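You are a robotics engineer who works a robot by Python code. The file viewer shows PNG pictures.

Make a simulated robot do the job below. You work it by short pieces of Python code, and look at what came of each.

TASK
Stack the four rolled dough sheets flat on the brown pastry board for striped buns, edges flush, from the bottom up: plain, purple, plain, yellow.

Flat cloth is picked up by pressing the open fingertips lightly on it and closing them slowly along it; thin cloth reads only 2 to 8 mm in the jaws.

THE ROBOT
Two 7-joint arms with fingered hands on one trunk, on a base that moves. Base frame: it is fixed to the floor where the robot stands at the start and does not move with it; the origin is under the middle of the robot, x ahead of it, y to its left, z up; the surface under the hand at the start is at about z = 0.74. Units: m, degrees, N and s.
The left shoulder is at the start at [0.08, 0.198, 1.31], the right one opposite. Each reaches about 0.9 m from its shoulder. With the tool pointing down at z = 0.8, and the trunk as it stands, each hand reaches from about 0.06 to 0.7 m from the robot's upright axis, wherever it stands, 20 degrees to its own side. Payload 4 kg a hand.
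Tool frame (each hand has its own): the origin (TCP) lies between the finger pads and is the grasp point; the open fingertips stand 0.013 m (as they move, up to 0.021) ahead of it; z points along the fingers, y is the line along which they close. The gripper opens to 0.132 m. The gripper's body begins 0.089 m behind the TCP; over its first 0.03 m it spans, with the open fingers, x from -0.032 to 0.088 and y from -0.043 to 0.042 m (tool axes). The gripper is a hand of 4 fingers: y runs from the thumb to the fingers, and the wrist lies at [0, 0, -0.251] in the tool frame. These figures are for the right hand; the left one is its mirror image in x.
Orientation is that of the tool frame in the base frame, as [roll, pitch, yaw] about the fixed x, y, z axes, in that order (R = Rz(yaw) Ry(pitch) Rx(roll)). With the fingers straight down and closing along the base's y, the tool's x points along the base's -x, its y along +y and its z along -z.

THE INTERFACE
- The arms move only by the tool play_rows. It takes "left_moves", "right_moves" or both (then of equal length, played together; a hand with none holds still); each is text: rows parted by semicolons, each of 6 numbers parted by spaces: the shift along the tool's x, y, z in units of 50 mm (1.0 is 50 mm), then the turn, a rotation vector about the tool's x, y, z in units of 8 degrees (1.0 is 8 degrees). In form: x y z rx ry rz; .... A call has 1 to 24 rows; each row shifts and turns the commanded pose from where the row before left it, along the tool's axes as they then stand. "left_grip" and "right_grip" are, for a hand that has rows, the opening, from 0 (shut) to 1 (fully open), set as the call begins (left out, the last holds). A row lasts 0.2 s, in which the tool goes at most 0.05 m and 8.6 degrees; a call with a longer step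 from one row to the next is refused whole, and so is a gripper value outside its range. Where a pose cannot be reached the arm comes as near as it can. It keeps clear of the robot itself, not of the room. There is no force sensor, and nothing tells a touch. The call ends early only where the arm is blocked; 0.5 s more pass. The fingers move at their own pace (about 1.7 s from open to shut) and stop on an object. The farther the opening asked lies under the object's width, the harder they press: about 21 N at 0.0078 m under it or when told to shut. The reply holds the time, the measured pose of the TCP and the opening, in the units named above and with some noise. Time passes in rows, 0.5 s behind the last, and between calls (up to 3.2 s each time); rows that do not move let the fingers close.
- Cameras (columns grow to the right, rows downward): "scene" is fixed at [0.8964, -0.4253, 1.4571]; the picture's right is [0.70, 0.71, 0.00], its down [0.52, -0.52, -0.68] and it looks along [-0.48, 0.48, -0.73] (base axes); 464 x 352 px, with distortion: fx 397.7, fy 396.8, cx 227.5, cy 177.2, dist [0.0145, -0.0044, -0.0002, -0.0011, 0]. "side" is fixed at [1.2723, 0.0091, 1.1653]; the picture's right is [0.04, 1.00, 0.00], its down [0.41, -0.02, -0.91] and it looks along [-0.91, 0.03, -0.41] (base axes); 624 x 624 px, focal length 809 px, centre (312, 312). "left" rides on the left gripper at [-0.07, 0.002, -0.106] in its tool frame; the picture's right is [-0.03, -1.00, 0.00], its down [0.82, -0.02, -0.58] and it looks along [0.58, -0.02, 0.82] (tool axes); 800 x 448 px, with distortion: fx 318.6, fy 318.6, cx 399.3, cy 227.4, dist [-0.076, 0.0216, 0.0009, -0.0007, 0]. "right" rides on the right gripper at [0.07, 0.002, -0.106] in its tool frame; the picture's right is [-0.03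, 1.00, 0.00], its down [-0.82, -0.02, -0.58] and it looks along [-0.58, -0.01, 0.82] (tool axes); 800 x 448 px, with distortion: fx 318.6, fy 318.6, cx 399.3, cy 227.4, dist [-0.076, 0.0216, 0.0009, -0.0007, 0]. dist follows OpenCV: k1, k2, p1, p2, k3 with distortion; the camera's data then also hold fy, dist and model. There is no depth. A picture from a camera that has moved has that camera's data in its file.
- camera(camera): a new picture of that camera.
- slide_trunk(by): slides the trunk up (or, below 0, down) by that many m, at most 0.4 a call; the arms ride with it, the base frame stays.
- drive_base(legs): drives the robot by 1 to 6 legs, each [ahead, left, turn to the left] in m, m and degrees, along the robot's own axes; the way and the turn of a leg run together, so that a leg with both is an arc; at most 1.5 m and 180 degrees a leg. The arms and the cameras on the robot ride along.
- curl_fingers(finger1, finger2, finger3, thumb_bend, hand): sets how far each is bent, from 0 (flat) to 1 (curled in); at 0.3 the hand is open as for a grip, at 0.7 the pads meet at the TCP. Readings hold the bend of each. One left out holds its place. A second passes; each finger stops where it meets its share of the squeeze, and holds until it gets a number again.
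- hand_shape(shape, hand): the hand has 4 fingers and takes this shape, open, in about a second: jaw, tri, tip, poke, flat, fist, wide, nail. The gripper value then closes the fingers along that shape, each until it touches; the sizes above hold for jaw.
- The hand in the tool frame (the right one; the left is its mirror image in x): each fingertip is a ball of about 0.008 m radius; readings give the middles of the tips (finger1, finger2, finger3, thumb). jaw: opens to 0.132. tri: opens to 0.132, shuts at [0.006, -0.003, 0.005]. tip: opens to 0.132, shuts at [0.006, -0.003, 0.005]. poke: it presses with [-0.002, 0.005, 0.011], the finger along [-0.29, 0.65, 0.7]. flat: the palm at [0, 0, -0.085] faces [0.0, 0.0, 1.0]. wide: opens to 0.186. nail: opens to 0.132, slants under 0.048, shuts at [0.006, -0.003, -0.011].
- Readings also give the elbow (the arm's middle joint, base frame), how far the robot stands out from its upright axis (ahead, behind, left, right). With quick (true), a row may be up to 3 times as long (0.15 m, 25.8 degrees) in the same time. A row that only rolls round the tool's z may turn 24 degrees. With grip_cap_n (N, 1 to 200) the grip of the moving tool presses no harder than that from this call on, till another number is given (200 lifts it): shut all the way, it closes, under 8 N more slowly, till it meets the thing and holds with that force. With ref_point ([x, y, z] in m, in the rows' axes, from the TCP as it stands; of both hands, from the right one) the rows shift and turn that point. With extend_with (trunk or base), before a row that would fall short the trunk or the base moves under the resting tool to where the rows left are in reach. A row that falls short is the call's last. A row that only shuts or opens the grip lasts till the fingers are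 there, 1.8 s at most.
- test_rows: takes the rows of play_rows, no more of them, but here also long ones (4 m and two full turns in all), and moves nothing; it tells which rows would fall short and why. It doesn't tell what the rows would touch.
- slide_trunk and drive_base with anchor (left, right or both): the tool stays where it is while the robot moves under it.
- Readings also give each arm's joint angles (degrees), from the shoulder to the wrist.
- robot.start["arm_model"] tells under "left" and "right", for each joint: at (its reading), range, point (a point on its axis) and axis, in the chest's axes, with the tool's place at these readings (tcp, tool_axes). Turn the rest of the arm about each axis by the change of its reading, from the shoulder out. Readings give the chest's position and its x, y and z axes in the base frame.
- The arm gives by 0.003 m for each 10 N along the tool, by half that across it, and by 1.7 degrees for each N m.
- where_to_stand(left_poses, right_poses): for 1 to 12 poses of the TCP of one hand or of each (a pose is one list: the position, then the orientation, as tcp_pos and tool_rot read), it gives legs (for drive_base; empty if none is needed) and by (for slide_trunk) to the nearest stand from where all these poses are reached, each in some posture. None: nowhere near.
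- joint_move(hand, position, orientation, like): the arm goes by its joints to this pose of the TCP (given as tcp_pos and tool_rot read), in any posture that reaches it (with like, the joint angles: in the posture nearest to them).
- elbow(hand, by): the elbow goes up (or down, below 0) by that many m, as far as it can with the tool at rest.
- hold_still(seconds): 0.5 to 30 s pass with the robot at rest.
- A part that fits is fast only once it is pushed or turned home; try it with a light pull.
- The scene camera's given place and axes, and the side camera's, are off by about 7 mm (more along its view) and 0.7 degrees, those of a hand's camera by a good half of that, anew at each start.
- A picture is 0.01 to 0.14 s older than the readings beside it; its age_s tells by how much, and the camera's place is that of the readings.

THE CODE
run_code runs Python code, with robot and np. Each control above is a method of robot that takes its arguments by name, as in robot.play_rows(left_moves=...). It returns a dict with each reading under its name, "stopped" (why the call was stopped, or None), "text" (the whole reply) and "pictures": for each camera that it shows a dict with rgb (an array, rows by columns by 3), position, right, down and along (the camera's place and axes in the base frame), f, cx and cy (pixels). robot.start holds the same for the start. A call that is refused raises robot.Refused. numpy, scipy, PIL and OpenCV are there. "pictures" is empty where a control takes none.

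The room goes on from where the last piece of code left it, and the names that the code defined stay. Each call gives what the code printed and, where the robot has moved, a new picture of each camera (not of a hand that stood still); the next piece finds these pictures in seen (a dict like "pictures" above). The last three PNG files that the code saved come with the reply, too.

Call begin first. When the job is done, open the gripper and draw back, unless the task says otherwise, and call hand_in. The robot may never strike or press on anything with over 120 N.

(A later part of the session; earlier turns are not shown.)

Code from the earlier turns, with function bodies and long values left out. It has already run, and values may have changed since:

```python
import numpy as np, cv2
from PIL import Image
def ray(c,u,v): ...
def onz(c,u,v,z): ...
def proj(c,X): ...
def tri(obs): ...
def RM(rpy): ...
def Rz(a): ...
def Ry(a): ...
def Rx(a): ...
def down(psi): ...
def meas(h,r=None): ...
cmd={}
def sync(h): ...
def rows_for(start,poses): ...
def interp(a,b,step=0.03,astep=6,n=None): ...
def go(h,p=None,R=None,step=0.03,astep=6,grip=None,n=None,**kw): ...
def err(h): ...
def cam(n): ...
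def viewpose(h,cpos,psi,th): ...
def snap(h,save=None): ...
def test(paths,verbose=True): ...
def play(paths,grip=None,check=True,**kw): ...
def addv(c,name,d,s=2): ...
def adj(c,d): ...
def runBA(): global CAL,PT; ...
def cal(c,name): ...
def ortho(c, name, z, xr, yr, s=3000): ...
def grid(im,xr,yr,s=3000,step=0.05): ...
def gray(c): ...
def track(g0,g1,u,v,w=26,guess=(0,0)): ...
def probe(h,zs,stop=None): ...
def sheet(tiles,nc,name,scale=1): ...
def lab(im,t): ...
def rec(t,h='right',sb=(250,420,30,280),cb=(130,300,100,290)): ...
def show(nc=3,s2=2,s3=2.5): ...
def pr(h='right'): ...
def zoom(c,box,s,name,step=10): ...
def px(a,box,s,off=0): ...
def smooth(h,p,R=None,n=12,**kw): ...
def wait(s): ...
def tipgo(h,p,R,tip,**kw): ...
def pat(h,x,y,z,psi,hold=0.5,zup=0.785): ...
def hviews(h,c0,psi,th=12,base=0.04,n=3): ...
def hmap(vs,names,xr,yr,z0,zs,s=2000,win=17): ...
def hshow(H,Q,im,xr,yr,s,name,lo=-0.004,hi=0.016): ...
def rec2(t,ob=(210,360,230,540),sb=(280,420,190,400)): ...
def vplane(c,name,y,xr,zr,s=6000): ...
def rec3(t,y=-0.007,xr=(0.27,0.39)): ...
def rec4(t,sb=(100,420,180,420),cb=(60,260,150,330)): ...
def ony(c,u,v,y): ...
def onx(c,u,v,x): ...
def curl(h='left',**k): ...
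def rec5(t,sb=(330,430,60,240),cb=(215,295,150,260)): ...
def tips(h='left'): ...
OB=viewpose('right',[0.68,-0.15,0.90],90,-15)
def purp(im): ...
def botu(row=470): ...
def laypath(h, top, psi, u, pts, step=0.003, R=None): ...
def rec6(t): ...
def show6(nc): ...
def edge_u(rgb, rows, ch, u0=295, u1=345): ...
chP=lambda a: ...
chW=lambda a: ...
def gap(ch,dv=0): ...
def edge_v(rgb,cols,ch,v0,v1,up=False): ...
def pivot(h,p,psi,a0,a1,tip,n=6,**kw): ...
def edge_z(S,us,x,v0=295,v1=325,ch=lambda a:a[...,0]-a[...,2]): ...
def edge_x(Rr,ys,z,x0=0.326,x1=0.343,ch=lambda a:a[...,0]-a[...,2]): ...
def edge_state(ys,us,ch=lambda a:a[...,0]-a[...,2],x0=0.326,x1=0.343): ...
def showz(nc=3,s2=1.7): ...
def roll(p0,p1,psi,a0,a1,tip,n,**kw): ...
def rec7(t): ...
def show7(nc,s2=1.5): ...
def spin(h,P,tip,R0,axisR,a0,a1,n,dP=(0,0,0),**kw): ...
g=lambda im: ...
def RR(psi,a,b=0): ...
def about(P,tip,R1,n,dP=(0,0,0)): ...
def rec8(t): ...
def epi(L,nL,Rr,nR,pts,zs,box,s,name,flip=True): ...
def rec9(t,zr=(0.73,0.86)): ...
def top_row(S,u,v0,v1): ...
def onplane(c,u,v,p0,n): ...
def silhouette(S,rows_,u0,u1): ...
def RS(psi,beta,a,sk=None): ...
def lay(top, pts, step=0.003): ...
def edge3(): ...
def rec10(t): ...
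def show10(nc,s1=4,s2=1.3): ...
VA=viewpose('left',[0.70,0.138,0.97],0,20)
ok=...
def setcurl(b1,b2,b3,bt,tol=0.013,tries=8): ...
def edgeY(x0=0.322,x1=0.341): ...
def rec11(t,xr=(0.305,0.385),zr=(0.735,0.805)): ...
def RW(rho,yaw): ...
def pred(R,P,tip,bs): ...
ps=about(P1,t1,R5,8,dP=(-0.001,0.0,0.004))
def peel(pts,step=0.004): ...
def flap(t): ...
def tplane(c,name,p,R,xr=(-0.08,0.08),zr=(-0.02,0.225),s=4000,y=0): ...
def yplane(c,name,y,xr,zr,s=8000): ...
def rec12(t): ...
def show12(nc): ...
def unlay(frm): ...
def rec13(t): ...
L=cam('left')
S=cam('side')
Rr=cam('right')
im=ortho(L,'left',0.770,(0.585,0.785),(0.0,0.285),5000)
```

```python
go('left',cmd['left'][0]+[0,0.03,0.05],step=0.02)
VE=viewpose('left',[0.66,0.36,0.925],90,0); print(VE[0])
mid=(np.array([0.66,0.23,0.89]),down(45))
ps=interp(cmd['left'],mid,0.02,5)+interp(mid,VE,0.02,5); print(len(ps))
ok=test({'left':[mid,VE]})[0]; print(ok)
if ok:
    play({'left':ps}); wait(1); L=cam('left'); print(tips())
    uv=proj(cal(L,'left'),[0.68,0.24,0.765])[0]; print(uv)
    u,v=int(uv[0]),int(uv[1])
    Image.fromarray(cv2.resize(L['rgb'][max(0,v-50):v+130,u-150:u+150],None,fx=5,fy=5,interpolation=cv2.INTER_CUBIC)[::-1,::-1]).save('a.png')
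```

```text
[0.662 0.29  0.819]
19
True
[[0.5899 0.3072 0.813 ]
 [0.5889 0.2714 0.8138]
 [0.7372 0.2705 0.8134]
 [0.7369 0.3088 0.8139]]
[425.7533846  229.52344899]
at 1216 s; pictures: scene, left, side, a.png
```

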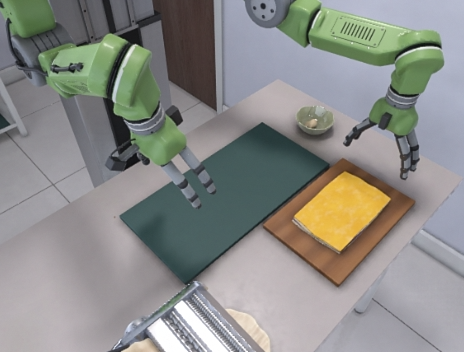

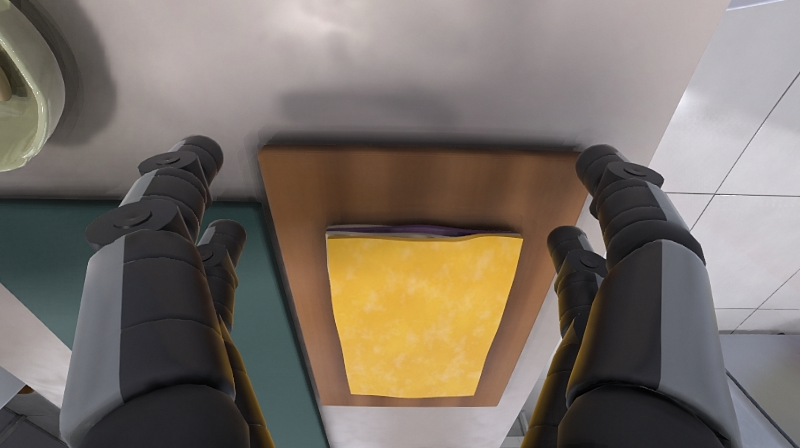

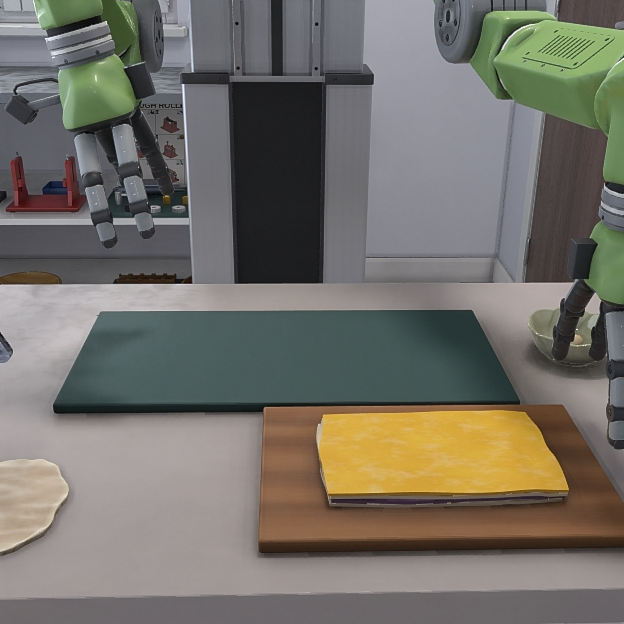

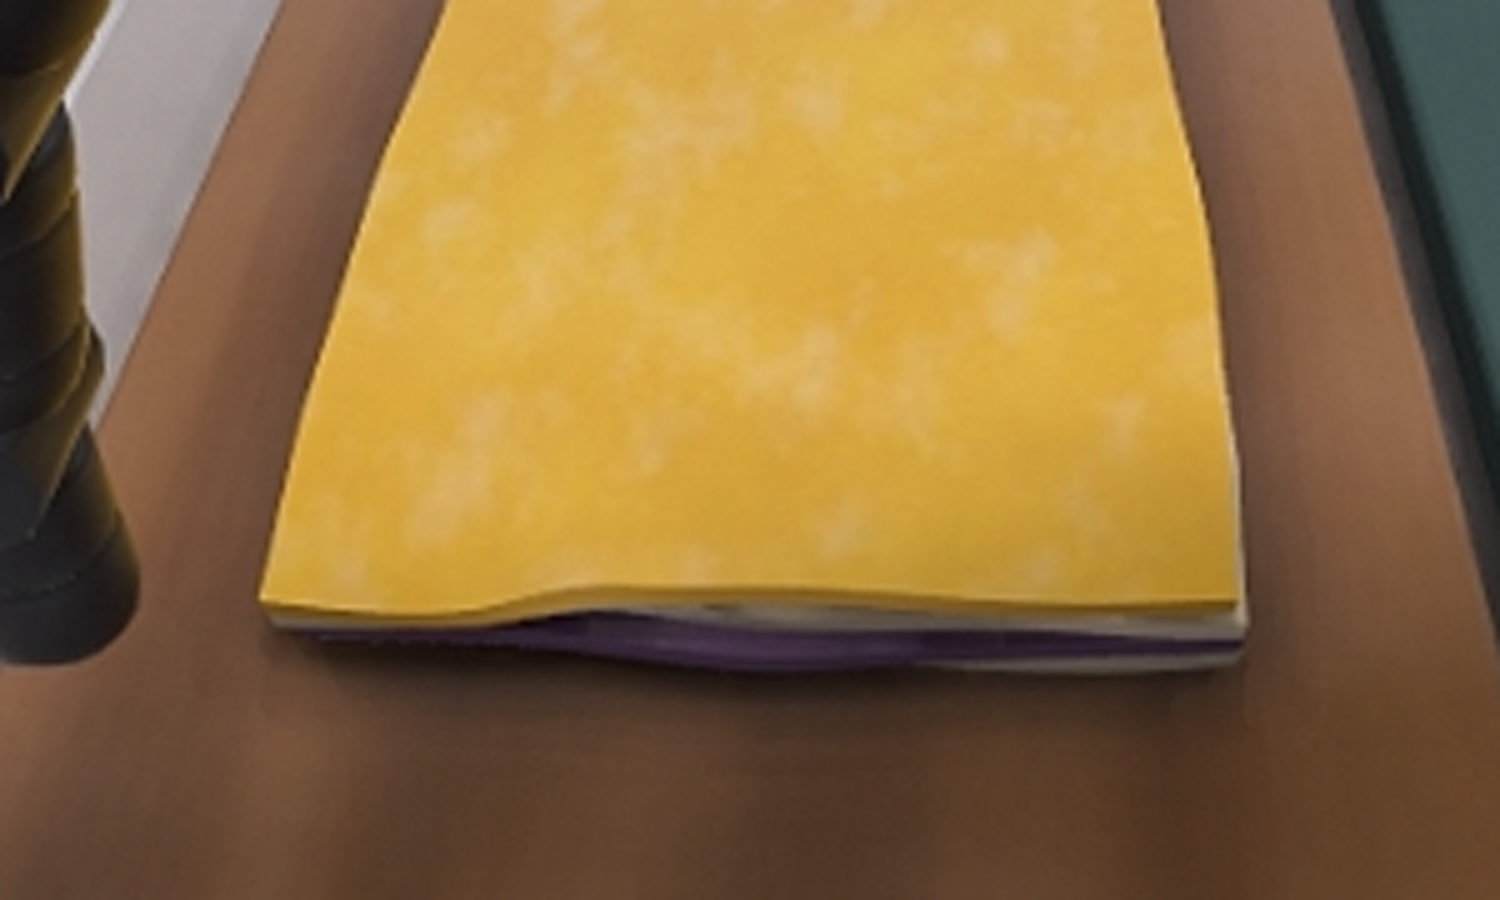

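```python
S=cam('side'); cL=cal(L,'left'); cS=cal(S,'side')
def ymask(rgb):
    a=rgb.astype(np.float32); return (a[...,0]>150)&(a[...,1]>110)&(a[...,2]<0.52*a[...,0])&(a[...,1]>0.68*a[...,0])
# the top edge of the left end in the hand picture: bright top face begins
for x in (0.625,0.64,0.655,0.67,0.685,0.70,0.715,0.735):
    u,v=proj(cL,[x,0.24,0.770])[0]; u=int(round(u)); col=L['rgb'][int(v)-12:int(v)+12,u].astype(float)[:,0]
    th=col[-4:].mean()*0.88; i=np.argmax(col>th); vv=int(v)-12+i-1+(th-col[i-1])/(col[i]-col[i-1])
    o,d=ray(cL,u,vv); best=None
    for z in np.arange(0.764,0.782,0.0002):
        P=o+d*(z-o[2])/d[2]; us,vs=proj(cS,P)[0]
        row=cv2.getRectSubPix(S['rgb'][...,1].astype(np.float32),(31,1),(float(us),float(vs)))[0]
        t_=(row[:4].mean()+row[-4:].mean())/2; j=np.argmax(row<t_); e=j-1+(row[j-1]-t_)/(row[j-1]-row[j]+1e-6)-15
        if j>0 and (best is None or abs(e)<best[0]): best=(abs(e),P.round(4))
    print(x,best)
go('left',[0.64,0.28,0.92],down(80),step=0.025)
go('left',[0.50,0.24,0.97],down(70),step=0.025)
wait(5); pr('left'); pr('right')
S=cam('side'); Image.fromarray(cv2.resize(S['rgb'][390:560,250:624],None,fx=5,fy=5,interpolation=cv2.INTER_CUBIC)).save('b.png')
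```

```text
0.625 (np.float64(0.05020320042967796), array([0.6247, 0.2363, 0.7708]))
0.64 (np.float64(0.1137574315071106), array([0.6403, 0.2378, 0.7718]))
0.655 (np.float64(0.022942202165722847), array([0.655 , 0.2385, 0.7736]))
0.67 (np.float64(0.0592665821313858), array([0.67  , 0.238 , 0.7744]))
0.685 (np.float64(0.14158670604228973), array([0.6846, 0.2374, 0.7736]))
0.7 (np.float64(0.14412181079387665), array([0.6996, 0.2387, 0.7746]))
0.715 (np.float64(0.09971659630537033), array([0.7144, 0.2404, 0.772 ]))
0.735 (np.float64(0.07164961099624634), array([0.7349, 0.2392, 0.771 ]))
["left hand would fall short: row 7 (row 7: the arm would meet the robot's body; short by 0.009 m and 1.0 degrees; the last pose is in reach with the trunk moved by 0.05 m; with extend_with the robot looks for a place from which the rows are in reach)"]
Traceback (most recent call last):
  File "code189", line 16, in <module>
    go('left',[0.50,0.24,0.97],down(70),step=0.025)
    ~~^^^^^^^^^^^^^^^^^^^^^^^^^^^^^^^^^^^^^^^^^^^^^
  File "code4", line 45, in go
    return play({h:interp(cmd[h],(p,R),step,astep,n)},{h:grip} if grip is not None else None,**kw)
  File "code7", line 14, in play
    if not ok: raise RuntimeError('would fall short')
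               ^^^^^^^^^^^^^^^^^^^^^^^^^^^^^^^^^^^^^^
RuntimeError: would fall short
at 1217 s; pictures: scene, left, side
```

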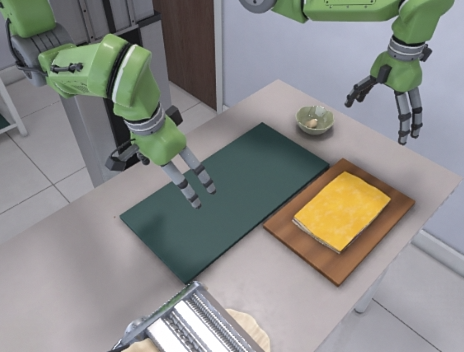

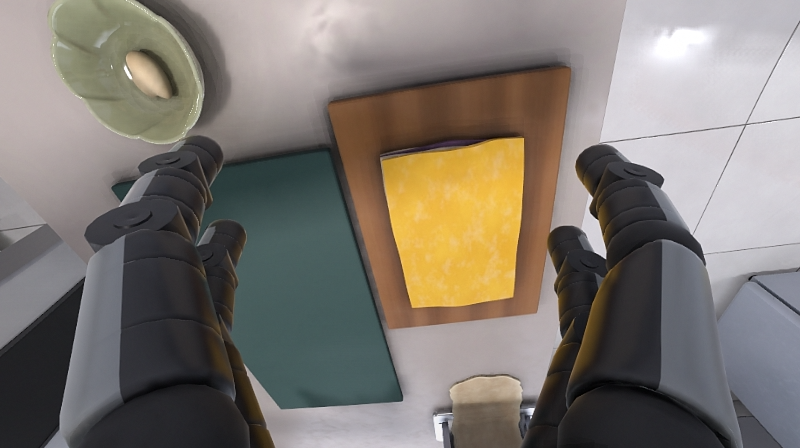

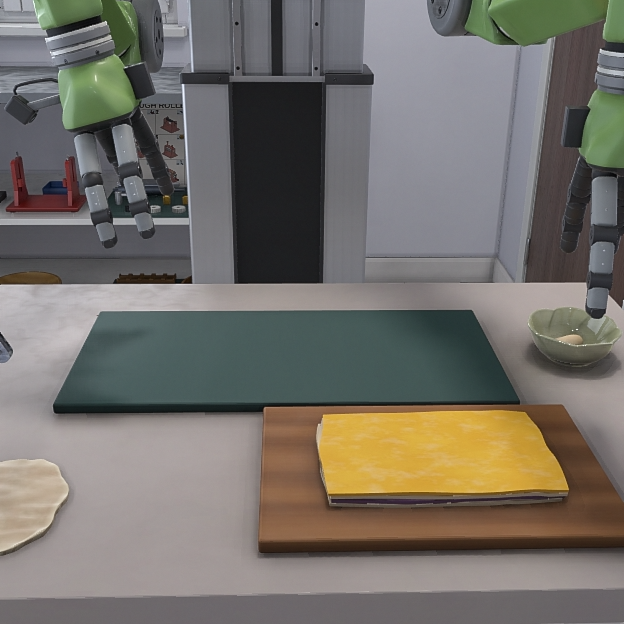

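```python
go('left',[0.54,0.27,0.945],down(75),step=0.025)
wait(8); pr('left'); pr('right')
S=cam('side'); Image.fromarray(cv2.resize(S['rgb'][390:560,250:624],None,fx=5,fy=5,interpolation=cv2.INTER_CUBIC)).save('b.png')
C=cam('scene'); Image.fromarray(cv2.resize(C['rgb'][140:300,245:430],None,fx=5,fy=5,interpolation=cv2.INTER_CUBIC)).save('c.png')
```

```text
[0.54  0.27  0.945] 0.1304 [2. 0. 0.] [[0.073, 0.0738, -0.0745, -0.074], [0.0056, 0.0048, 0.0044, 0.0039]]
[ 0.47 -0.14  0.92] 0.1307 [-2.3 -1.   3. ] [[0.0736, 0.0736, -0.0745, -0.0736], [0.0053, 0.0064, 0.0056, 0.0056]]
at 1227 s; pictures: scene, left, side, b.png, c.png
```

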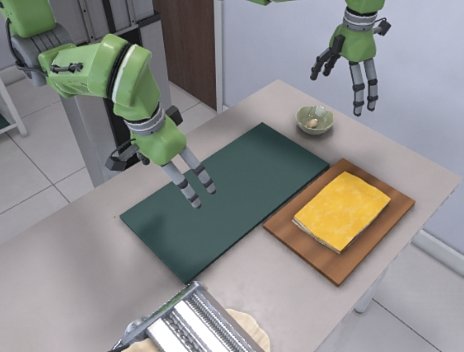

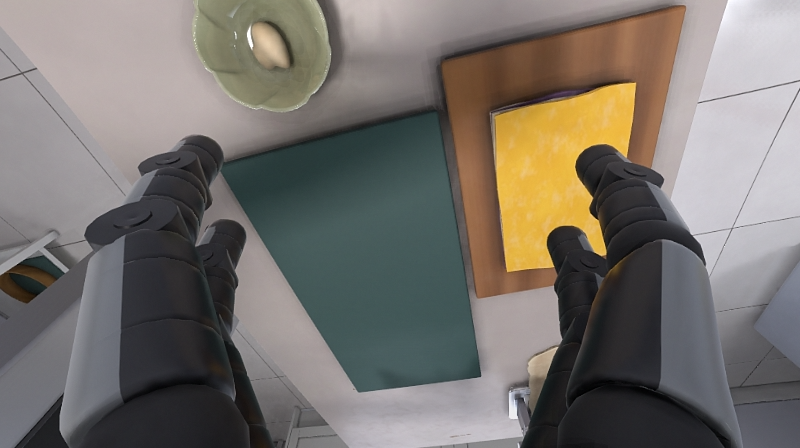

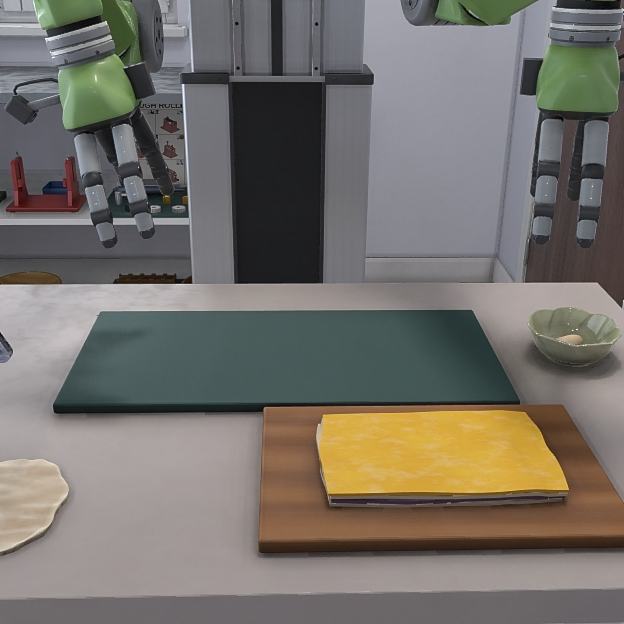

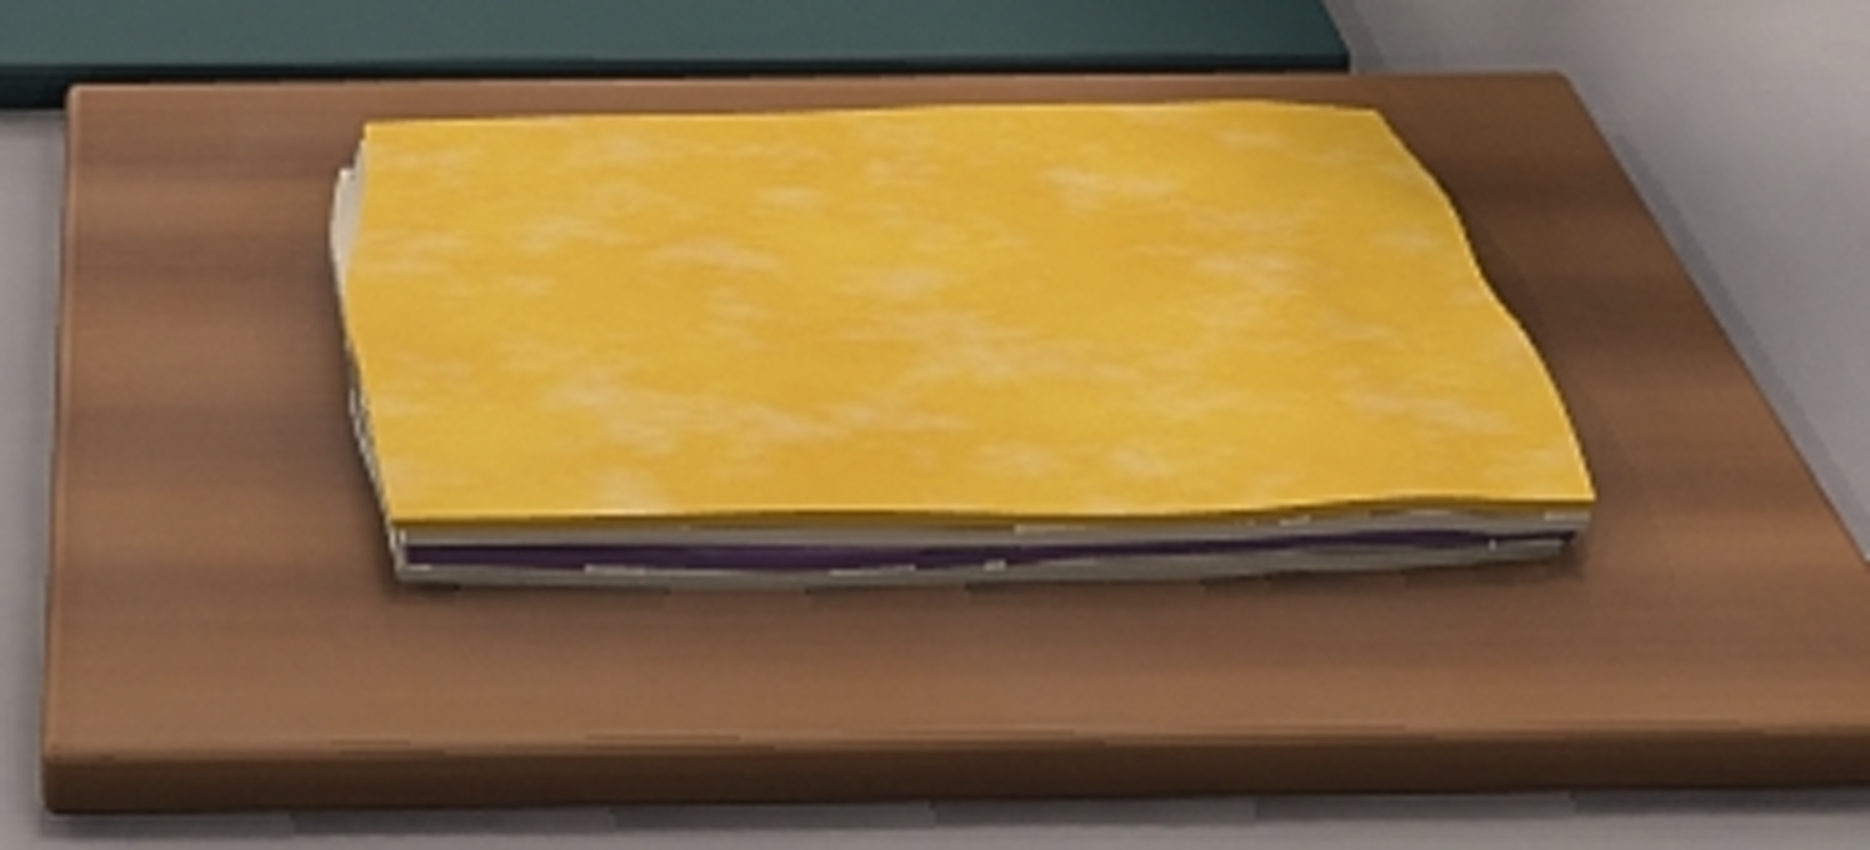

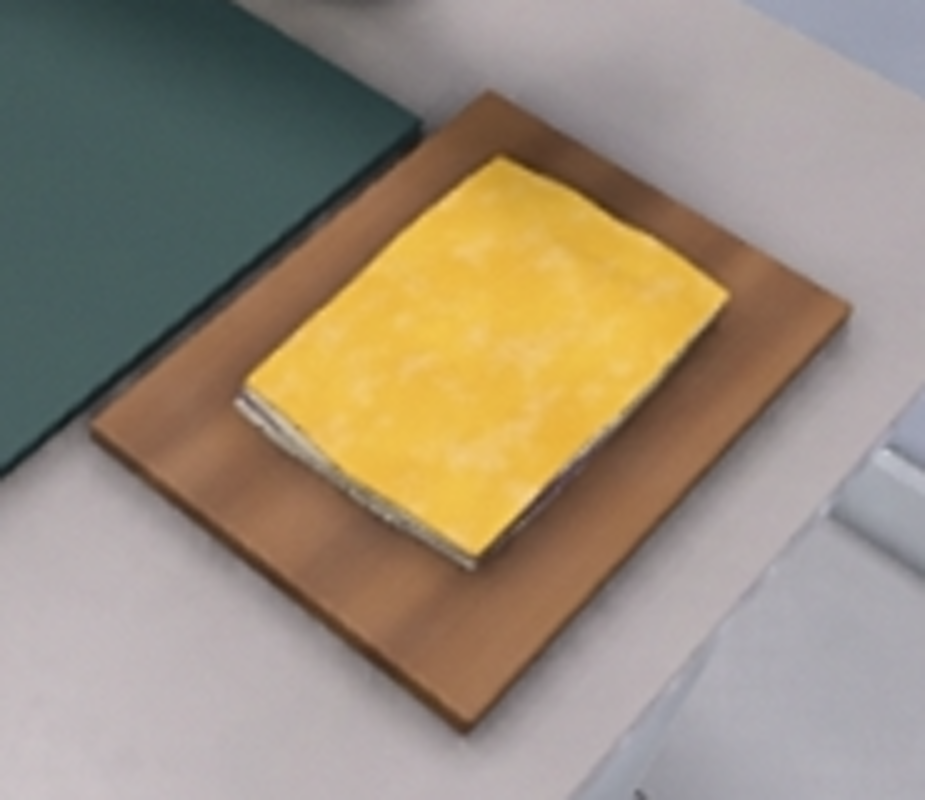

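Request:
hand_in()

```text
Handed in.
```

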